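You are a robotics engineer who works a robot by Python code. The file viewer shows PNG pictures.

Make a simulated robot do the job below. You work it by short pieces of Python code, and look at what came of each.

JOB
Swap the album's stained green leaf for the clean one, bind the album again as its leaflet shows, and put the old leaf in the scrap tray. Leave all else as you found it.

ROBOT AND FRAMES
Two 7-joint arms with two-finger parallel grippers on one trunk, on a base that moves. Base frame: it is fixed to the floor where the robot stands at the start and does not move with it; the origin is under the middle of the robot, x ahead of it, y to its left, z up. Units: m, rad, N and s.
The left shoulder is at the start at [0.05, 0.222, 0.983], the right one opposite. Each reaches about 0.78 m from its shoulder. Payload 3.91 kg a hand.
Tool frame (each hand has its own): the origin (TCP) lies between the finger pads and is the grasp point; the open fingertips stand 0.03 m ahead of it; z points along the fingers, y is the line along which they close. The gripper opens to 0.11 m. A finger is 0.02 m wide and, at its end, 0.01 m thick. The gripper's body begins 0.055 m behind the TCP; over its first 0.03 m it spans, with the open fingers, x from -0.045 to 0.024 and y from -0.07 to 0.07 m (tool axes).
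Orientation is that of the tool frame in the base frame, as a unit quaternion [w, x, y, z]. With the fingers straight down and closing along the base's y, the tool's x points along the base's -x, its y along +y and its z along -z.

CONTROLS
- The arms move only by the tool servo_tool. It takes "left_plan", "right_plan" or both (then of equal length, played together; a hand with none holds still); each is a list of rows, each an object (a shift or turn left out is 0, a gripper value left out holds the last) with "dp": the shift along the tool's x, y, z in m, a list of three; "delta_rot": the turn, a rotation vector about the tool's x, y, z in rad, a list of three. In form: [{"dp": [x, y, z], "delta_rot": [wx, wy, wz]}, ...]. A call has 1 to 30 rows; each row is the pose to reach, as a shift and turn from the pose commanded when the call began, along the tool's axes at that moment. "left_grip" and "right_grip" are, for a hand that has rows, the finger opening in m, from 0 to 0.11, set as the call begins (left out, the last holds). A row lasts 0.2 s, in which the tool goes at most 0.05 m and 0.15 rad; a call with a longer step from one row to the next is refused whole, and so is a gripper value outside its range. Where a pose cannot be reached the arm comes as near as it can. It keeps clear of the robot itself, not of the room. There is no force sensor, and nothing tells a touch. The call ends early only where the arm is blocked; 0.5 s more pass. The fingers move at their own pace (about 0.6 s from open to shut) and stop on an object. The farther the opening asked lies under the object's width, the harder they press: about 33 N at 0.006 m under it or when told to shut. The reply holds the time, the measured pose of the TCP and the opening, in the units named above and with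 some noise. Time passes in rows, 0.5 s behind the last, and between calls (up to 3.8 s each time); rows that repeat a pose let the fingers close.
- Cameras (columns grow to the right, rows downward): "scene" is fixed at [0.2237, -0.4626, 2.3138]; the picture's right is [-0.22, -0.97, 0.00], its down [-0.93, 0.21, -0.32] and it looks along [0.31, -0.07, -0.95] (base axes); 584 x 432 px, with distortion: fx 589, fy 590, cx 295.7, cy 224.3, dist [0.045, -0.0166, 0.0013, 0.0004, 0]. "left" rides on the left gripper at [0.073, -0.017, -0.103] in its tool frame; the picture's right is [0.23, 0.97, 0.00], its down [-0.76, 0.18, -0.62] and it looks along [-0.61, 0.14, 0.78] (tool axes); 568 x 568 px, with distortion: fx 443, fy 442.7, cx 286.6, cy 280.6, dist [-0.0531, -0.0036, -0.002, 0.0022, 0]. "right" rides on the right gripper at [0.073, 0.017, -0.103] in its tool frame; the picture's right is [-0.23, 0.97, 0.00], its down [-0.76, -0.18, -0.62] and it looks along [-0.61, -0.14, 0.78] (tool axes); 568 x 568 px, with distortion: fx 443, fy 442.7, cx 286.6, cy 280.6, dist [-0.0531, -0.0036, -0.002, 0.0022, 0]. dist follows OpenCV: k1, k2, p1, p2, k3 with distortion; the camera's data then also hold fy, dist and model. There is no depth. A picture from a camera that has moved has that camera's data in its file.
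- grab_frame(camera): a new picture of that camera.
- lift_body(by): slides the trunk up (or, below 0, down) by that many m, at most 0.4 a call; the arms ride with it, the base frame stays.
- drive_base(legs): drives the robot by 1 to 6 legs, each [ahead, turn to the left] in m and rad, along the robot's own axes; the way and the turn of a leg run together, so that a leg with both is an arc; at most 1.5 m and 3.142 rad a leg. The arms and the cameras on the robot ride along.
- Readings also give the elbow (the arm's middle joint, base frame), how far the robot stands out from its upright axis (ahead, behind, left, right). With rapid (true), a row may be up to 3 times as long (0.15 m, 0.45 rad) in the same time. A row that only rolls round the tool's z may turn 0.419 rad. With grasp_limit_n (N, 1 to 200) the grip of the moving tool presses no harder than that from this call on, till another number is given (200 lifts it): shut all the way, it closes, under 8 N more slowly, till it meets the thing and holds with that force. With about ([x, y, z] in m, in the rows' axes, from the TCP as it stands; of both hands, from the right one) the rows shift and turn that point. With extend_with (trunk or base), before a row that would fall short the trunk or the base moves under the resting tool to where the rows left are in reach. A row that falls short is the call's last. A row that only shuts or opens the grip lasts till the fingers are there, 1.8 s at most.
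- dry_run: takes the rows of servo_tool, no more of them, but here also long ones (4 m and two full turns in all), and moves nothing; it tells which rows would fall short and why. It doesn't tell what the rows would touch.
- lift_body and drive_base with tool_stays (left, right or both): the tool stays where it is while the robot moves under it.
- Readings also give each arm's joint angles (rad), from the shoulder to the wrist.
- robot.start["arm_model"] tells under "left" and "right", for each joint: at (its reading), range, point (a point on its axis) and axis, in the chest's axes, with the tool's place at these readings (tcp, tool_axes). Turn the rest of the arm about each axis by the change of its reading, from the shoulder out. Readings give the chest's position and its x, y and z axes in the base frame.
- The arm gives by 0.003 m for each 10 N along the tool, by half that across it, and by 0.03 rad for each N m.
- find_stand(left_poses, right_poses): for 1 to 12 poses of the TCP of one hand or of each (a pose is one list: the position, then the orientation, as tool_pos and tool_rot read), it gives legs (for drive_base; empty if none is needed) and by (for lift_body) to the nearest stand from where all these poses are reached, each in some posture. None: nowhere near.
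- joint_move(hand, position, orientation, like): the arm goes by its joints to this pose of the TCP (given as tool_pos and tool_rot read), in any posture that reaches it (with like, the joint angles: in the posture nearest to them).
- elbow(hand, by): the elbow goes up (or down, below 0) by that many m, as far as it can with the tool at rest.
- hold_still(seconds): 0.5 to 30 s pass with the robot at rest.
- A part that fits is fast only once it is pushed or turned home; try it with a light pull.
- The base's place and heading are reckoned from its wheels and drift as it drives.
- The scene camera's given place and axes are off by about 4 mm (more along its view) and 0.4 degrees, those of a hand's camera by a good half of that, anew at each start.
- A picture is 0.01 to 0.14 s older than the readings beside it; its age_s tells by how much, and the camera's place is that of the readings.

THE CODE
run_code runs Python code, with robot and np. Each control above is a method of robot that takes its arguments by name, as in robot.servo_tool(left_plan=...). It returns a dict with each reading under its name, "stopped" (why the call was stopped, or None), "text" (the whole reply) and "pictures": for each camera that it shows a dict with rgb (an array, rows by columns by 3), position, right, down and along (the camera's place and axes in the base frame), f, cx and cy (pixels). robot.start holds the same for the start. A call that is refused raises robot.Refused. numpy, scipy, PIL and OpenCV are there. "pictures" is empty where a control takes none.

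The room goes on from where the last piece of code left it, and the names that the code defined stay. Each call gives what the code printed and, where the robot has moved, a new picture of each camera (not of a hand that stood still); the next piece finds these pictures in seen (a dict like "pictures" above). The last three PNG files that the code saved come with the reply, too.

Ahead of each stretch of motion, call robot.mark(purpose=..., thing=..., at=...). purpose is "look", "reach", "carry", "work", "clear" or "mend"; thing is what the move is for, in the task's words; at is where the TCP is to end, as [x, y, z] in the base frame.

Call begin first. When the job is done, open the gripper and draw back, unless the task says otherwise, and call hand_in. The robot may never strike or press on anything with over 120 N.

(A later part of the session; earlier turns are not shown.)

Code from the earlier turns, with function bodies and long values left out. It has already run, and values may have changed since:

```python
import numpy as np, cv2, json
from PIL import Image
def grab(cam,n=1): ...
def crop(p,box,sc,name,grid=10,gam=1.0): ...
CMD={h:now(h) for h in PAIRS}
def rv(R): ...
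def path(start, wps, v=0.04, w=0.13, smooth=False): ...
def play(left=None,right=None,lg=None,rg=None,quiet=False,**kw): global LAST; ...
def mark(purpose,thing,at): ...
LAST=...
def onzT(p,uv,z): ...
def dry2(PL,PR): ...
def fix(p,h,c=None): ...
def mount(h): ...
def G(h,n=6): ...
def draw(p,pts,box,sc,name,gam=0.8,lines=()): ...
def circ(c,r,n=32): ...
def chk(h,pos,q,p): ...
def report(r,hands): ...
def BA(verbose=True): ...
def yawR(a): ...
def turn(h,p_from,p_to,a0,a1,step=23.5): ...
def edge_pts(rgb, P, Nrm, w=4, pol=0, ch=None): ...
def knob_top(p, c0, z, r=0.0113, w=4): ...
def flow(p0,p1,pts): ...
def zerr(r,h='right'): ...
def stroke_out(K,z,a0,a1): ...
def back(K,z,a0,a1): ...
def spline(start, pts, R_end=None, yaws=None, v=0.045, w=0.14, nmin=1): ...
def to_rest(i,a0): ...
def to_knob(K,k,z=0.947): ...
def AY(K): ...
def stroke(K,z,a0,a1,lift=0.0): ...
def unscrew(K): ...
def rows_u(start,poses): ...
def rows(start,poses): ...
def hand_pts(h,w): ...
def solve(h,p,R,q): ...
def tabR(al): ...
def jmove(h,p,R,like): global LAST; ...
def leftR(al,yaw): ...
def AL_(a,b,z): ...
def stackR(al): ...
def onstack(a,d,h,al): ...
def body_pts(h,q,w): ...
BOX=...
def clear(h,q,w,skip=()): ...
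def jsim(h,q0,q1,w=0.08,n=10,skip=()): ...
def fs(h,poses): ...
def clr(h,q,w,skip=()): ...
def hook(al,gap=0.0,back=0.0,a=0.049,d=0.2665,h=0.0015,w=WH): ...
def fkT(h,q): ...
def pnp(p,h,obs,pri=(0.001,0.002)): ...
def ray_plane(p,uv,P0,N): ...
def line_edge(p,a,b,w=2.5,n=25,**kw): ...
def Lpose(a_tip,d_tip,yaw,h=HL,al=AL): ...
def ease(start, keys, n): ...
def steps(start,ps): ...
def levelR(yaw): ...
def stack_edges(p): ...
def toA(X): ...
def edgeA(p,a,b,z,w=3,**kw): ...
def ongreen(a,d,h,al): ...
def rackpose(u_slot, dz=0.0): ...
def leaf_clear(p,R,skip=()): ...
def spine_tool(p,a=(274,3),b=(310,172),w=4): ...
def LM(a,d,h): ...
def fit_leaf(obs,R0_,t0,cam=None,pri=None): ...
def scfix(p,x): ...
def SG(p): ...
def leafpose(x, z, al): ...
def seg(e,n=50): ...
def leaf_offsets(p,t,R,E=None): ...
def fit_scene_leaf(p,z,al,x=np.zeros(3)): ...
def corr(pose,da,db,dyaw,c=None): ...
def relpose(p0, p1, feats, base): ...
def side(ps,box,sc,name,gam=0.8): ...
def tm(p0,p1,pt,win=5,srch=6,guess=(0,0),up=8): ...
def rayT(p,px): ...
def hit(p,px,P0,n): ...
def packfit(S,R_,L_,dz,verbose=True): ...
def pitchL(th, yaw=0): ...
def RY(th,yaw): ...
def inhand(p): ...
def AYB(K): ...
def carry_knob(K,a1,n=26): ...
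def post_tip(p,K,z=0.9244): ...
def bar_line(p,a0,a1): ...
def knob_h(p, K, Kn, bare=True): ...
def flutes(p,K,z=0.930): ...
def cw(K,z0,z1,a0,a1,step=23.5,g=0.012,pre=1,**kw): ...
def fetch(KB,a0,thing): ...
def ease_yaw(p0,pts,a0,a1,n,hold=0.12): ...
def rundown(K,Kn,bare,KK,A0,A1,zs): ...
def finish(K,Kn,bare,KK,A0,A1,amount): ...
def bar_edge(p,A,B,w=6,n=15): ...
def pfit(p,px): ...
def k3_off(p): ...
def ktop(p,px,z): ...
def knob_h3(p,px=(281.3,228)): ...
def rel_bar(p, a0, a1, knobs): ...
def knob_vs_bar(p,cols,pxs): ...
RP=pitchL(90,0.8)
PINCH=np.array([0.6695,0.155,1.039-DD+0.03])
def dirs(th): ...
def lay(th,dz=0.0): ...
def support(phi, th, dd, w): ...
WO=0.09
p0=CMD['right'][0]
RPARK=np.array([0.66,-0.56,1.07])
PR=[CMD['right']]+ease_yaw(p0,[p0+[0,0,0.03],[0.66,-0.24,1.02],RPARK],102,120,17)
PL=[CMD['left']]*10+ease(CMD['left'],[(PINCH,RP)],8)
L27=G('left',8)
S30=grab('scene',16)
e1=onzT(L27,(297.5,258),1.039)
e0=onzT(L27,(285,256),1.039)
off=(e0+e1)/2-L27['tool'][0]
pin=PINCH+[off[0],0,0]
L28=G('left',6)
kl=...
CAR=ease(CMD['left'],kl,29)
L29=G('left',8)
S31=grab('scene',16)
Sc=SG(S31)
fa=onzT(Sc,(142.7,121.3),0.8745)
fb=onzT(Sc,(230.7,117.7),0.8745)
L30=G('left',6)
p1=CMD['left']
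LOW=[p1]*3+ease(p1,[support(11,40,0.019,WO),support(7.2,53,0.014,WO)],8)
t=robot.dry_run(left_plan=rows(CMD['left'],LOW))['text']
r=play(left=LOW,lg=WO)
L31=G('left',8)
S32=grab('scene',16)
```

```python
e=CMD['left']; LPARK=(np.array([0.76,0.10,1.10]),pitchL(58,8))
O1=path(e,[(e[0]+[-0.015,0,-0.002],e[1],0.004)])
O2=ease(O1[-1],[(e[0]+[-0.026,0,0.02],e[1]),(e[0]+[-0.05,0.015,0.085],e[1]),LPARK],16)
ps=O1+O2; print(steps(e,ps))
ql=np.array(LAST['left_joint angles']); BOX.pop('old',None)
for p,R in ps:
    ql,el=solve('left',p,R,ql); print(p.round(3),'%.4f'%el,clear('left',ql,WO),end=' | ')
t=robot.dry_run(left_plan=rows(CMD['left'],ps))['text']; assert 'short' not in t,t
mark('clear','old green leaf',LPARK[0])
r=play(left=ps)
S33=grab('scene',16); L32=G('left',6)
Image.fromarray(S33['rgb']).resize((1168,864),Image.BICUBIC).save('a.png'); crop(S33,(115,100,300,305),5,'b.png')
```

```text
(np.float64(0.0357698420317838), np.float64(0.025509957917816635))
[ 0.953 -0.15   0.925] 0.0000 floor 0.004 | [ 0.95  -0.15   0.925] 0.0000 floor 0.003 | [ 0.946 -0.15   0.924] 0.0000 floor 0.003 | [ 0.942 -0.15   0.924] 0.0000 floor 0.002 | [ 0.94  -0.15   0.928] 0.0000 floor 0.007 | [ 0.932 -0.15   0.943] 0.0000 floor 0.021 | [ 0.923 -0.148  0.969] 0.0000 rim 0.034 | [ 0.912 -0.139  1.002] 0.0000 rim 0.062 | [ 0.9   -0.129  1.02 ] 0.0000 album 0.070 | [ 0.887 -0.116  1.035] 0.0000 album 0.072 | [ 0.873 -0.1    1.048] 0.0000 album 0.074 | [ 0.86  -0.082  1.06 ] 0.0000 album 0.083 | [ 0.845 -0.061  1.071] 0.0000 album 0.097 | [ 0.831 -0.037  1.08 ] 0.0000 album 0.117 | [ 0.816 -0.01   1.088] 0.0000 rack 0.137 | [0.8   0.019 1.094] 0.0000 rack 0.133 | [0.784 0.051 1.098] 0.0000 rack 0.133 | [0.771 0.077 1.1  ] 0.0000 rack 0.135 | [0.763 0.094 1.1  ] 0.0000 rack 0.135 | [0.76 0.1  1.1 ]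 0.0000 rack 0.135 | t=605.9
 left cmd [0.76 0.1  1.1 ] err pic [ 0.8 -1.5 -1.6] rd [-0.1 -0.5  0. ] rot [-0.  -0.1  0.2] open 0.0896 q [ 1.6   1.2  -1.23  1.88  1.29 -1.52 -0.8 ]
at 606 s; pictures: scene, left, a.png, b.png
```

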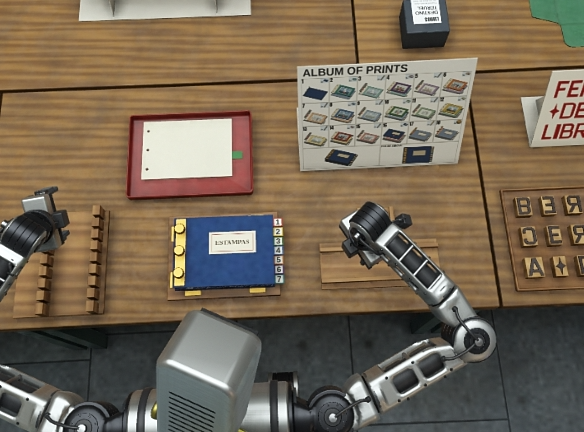

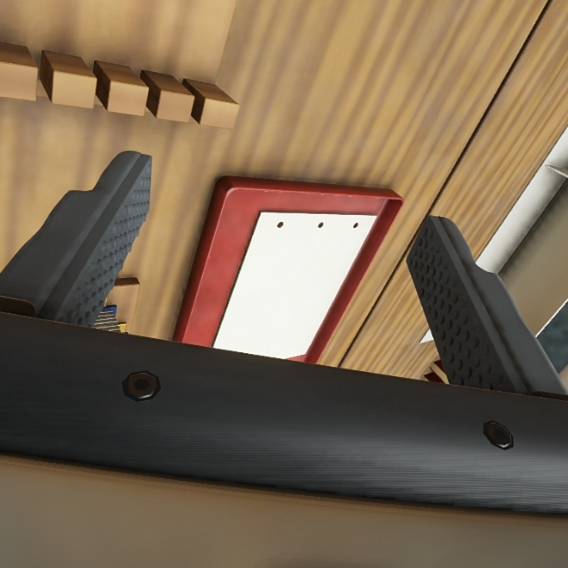

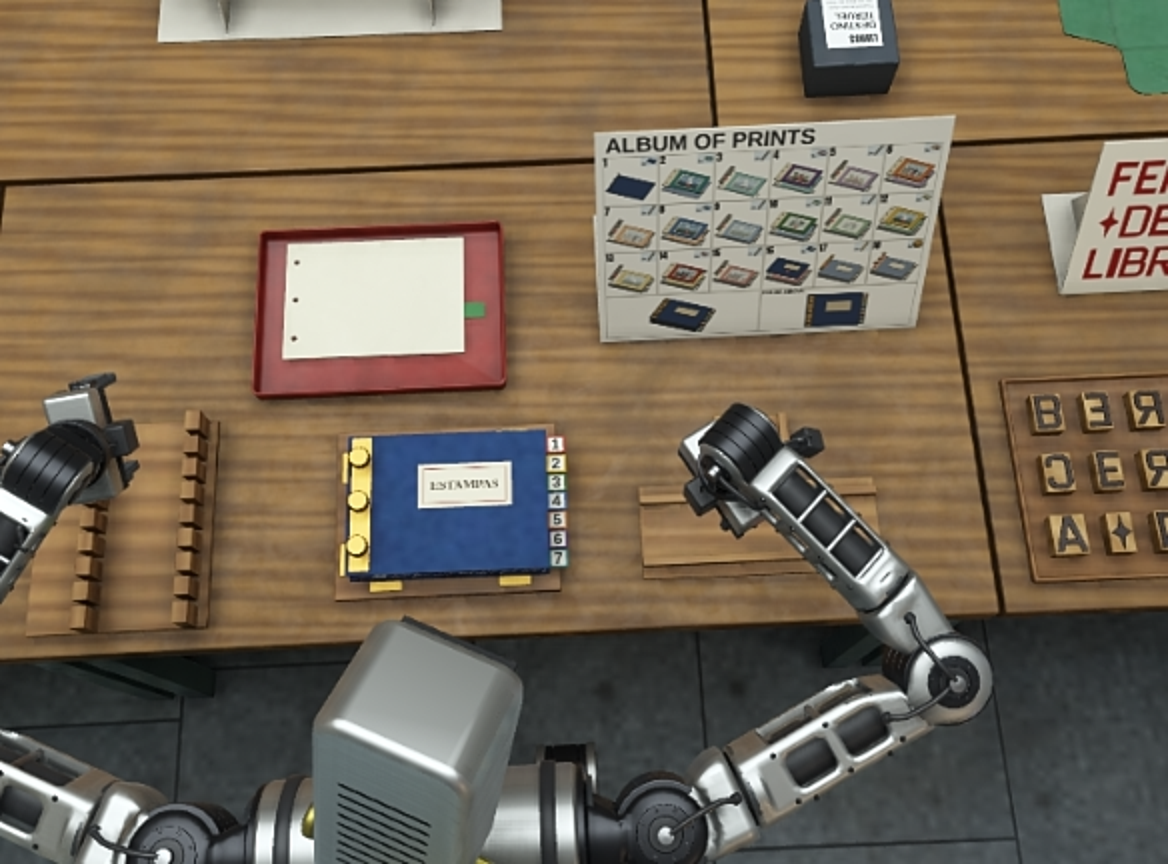

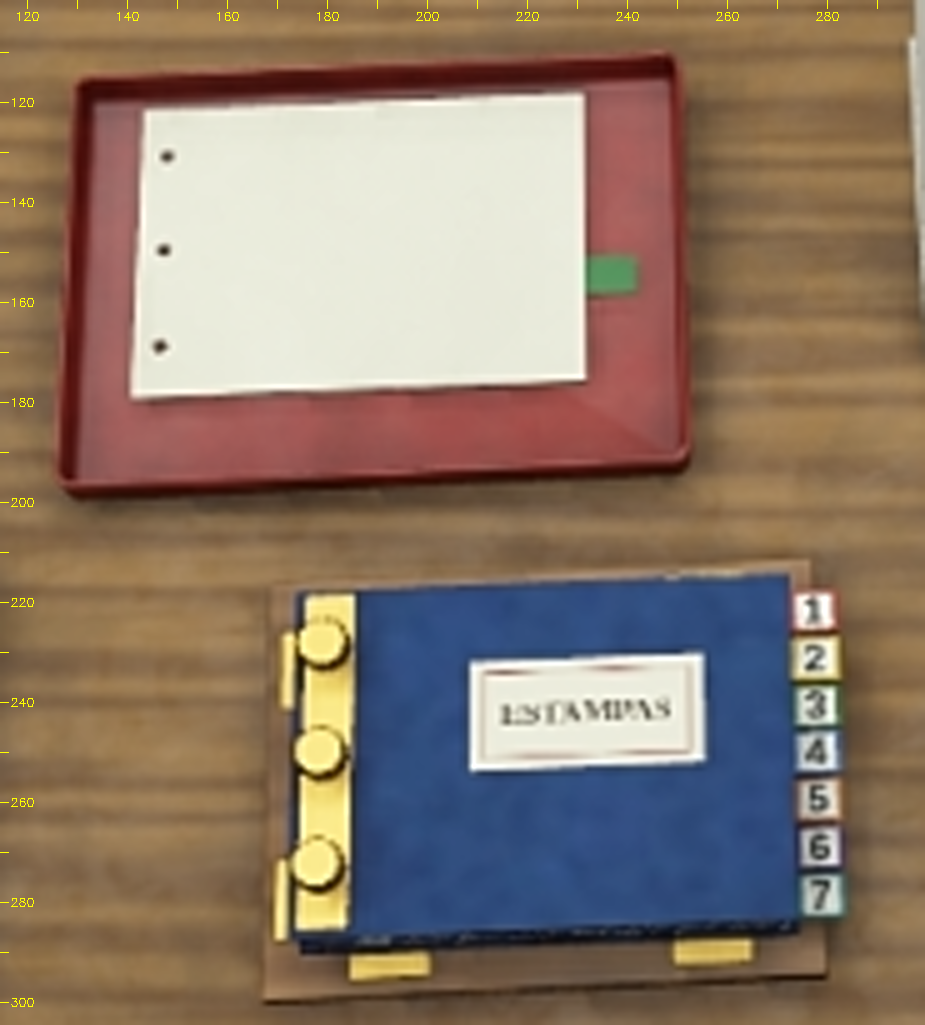

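```python
S0_=robot.start['pictures']['scene']
d=np.abs(S0_['rgb'].astype(int)-S33['rgb'].astype(int)).max(2); D=np.clip(d*3,0,255).astype(np.uint8)
Image.fromarray(np.hstack([S0_['rgb'],np.dstack([D]*3)])).resize((1752,648),Image.BICUBIC).save('a.png')
for nm,pt in dict(trayNL=(128,197),trayFR=(250,112),rack=(97,209),rack2=(93,308),rest=(322,247),rest2=(324,285),base=(168,298),base2=(279,293),leaflet=(301,169),leaflet2=(476,60),type=(520,207),box=(403,45),k1=(179,228),k2=(178,250),k3=(178,272),tab7=(278,278),label=(209,232)).items():
    f,c=tm(S0_,S33,pt,5,4); print(nm,f.round(1),round(float(c),2),end='; ')
side([S0_,S33],(160,200,300,305),5,'b.png')
```

```text
trayNL [-0.  0.] 1.0; trayFR [-0.  0.] 1.0; rack [-0. -0.] 1.0; rack2 [-0.  -0.1] 0.97; rest [-0.  0.] 1.0; rest2 [0. 0.] 1.0; base [0. 0.] 1.0; base2 [0. 0.] 1.0; leaflet [0. 0.] 1.0; leaflet2 [-0. -0.] 1.0; type [-0. -0.] 1.0; box [-0.  0.] 1.0; k1 [ 0.  -0.2] 0.98; k2 [ 0.  -0.3] 0.95; k3 [-0.2 -0.2] 0.95; tab7 [-0.4  0.3] 0.97; label [ 0.1 -0. ] 1.0;
at 606 s; pictures: a.png, b.png
```

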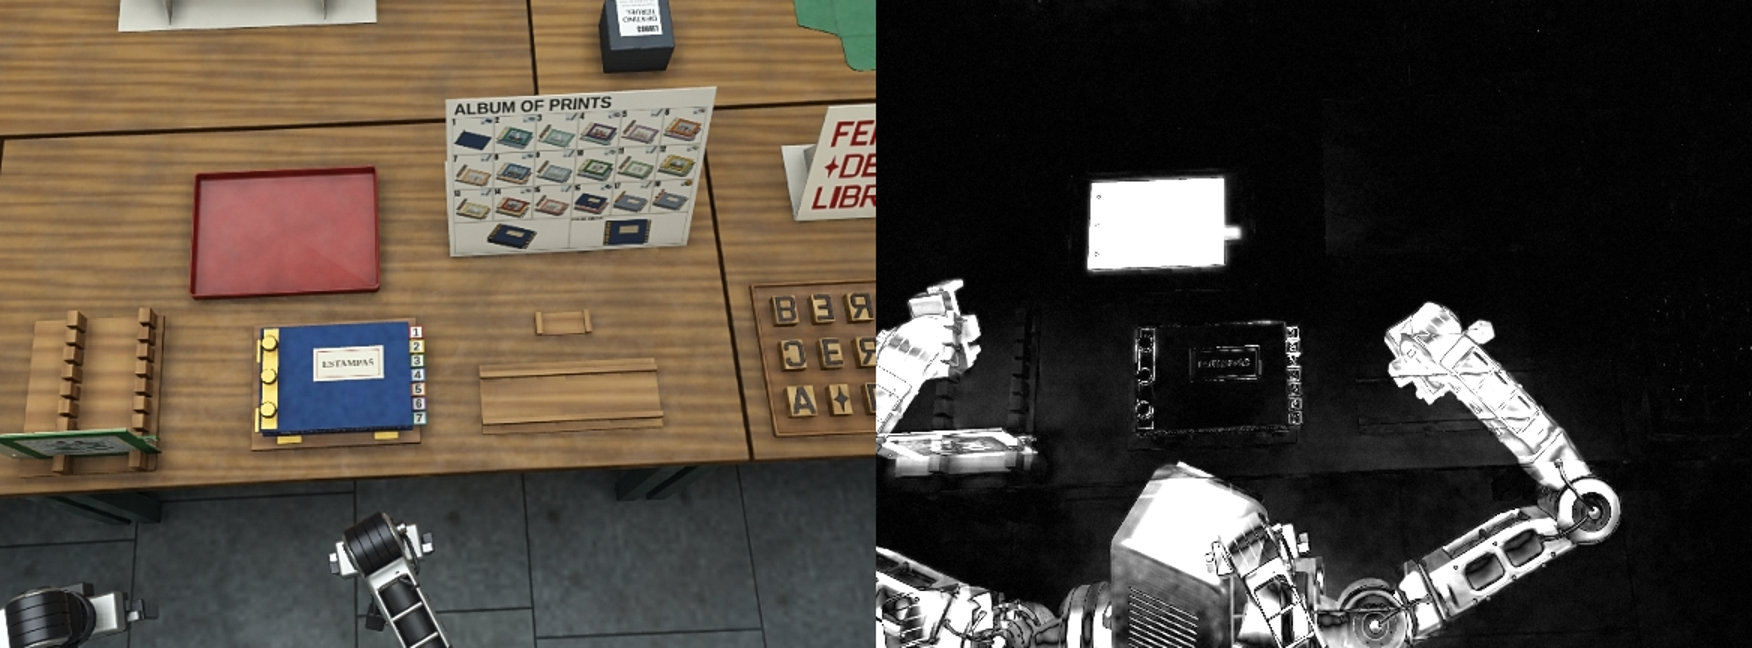

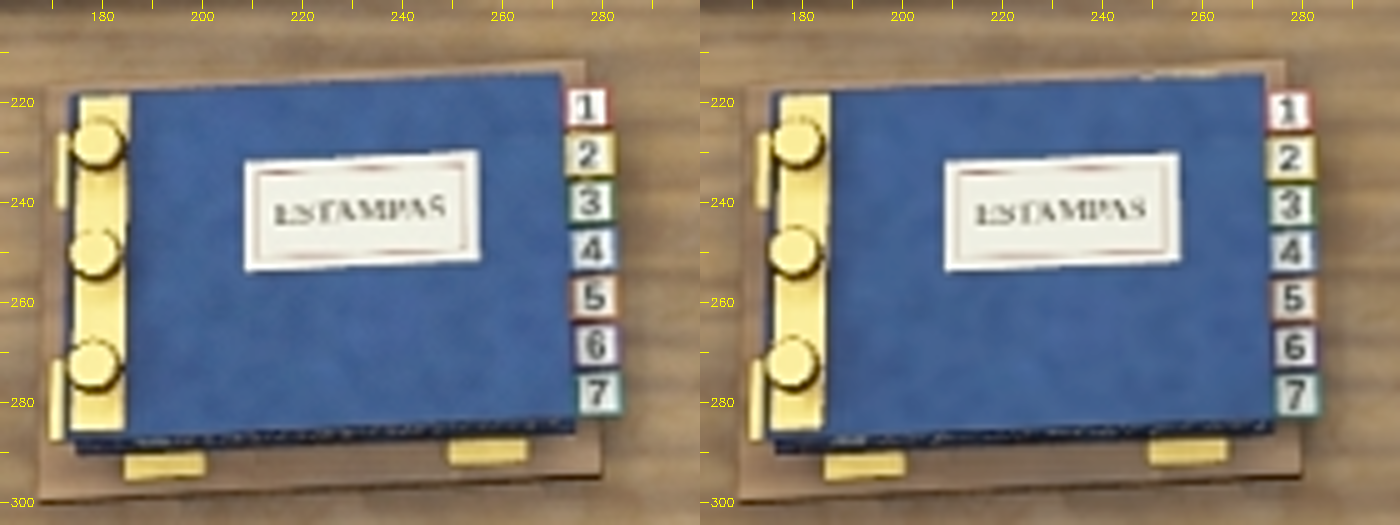

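Request:
hand_in()

```text
Handed in.
```

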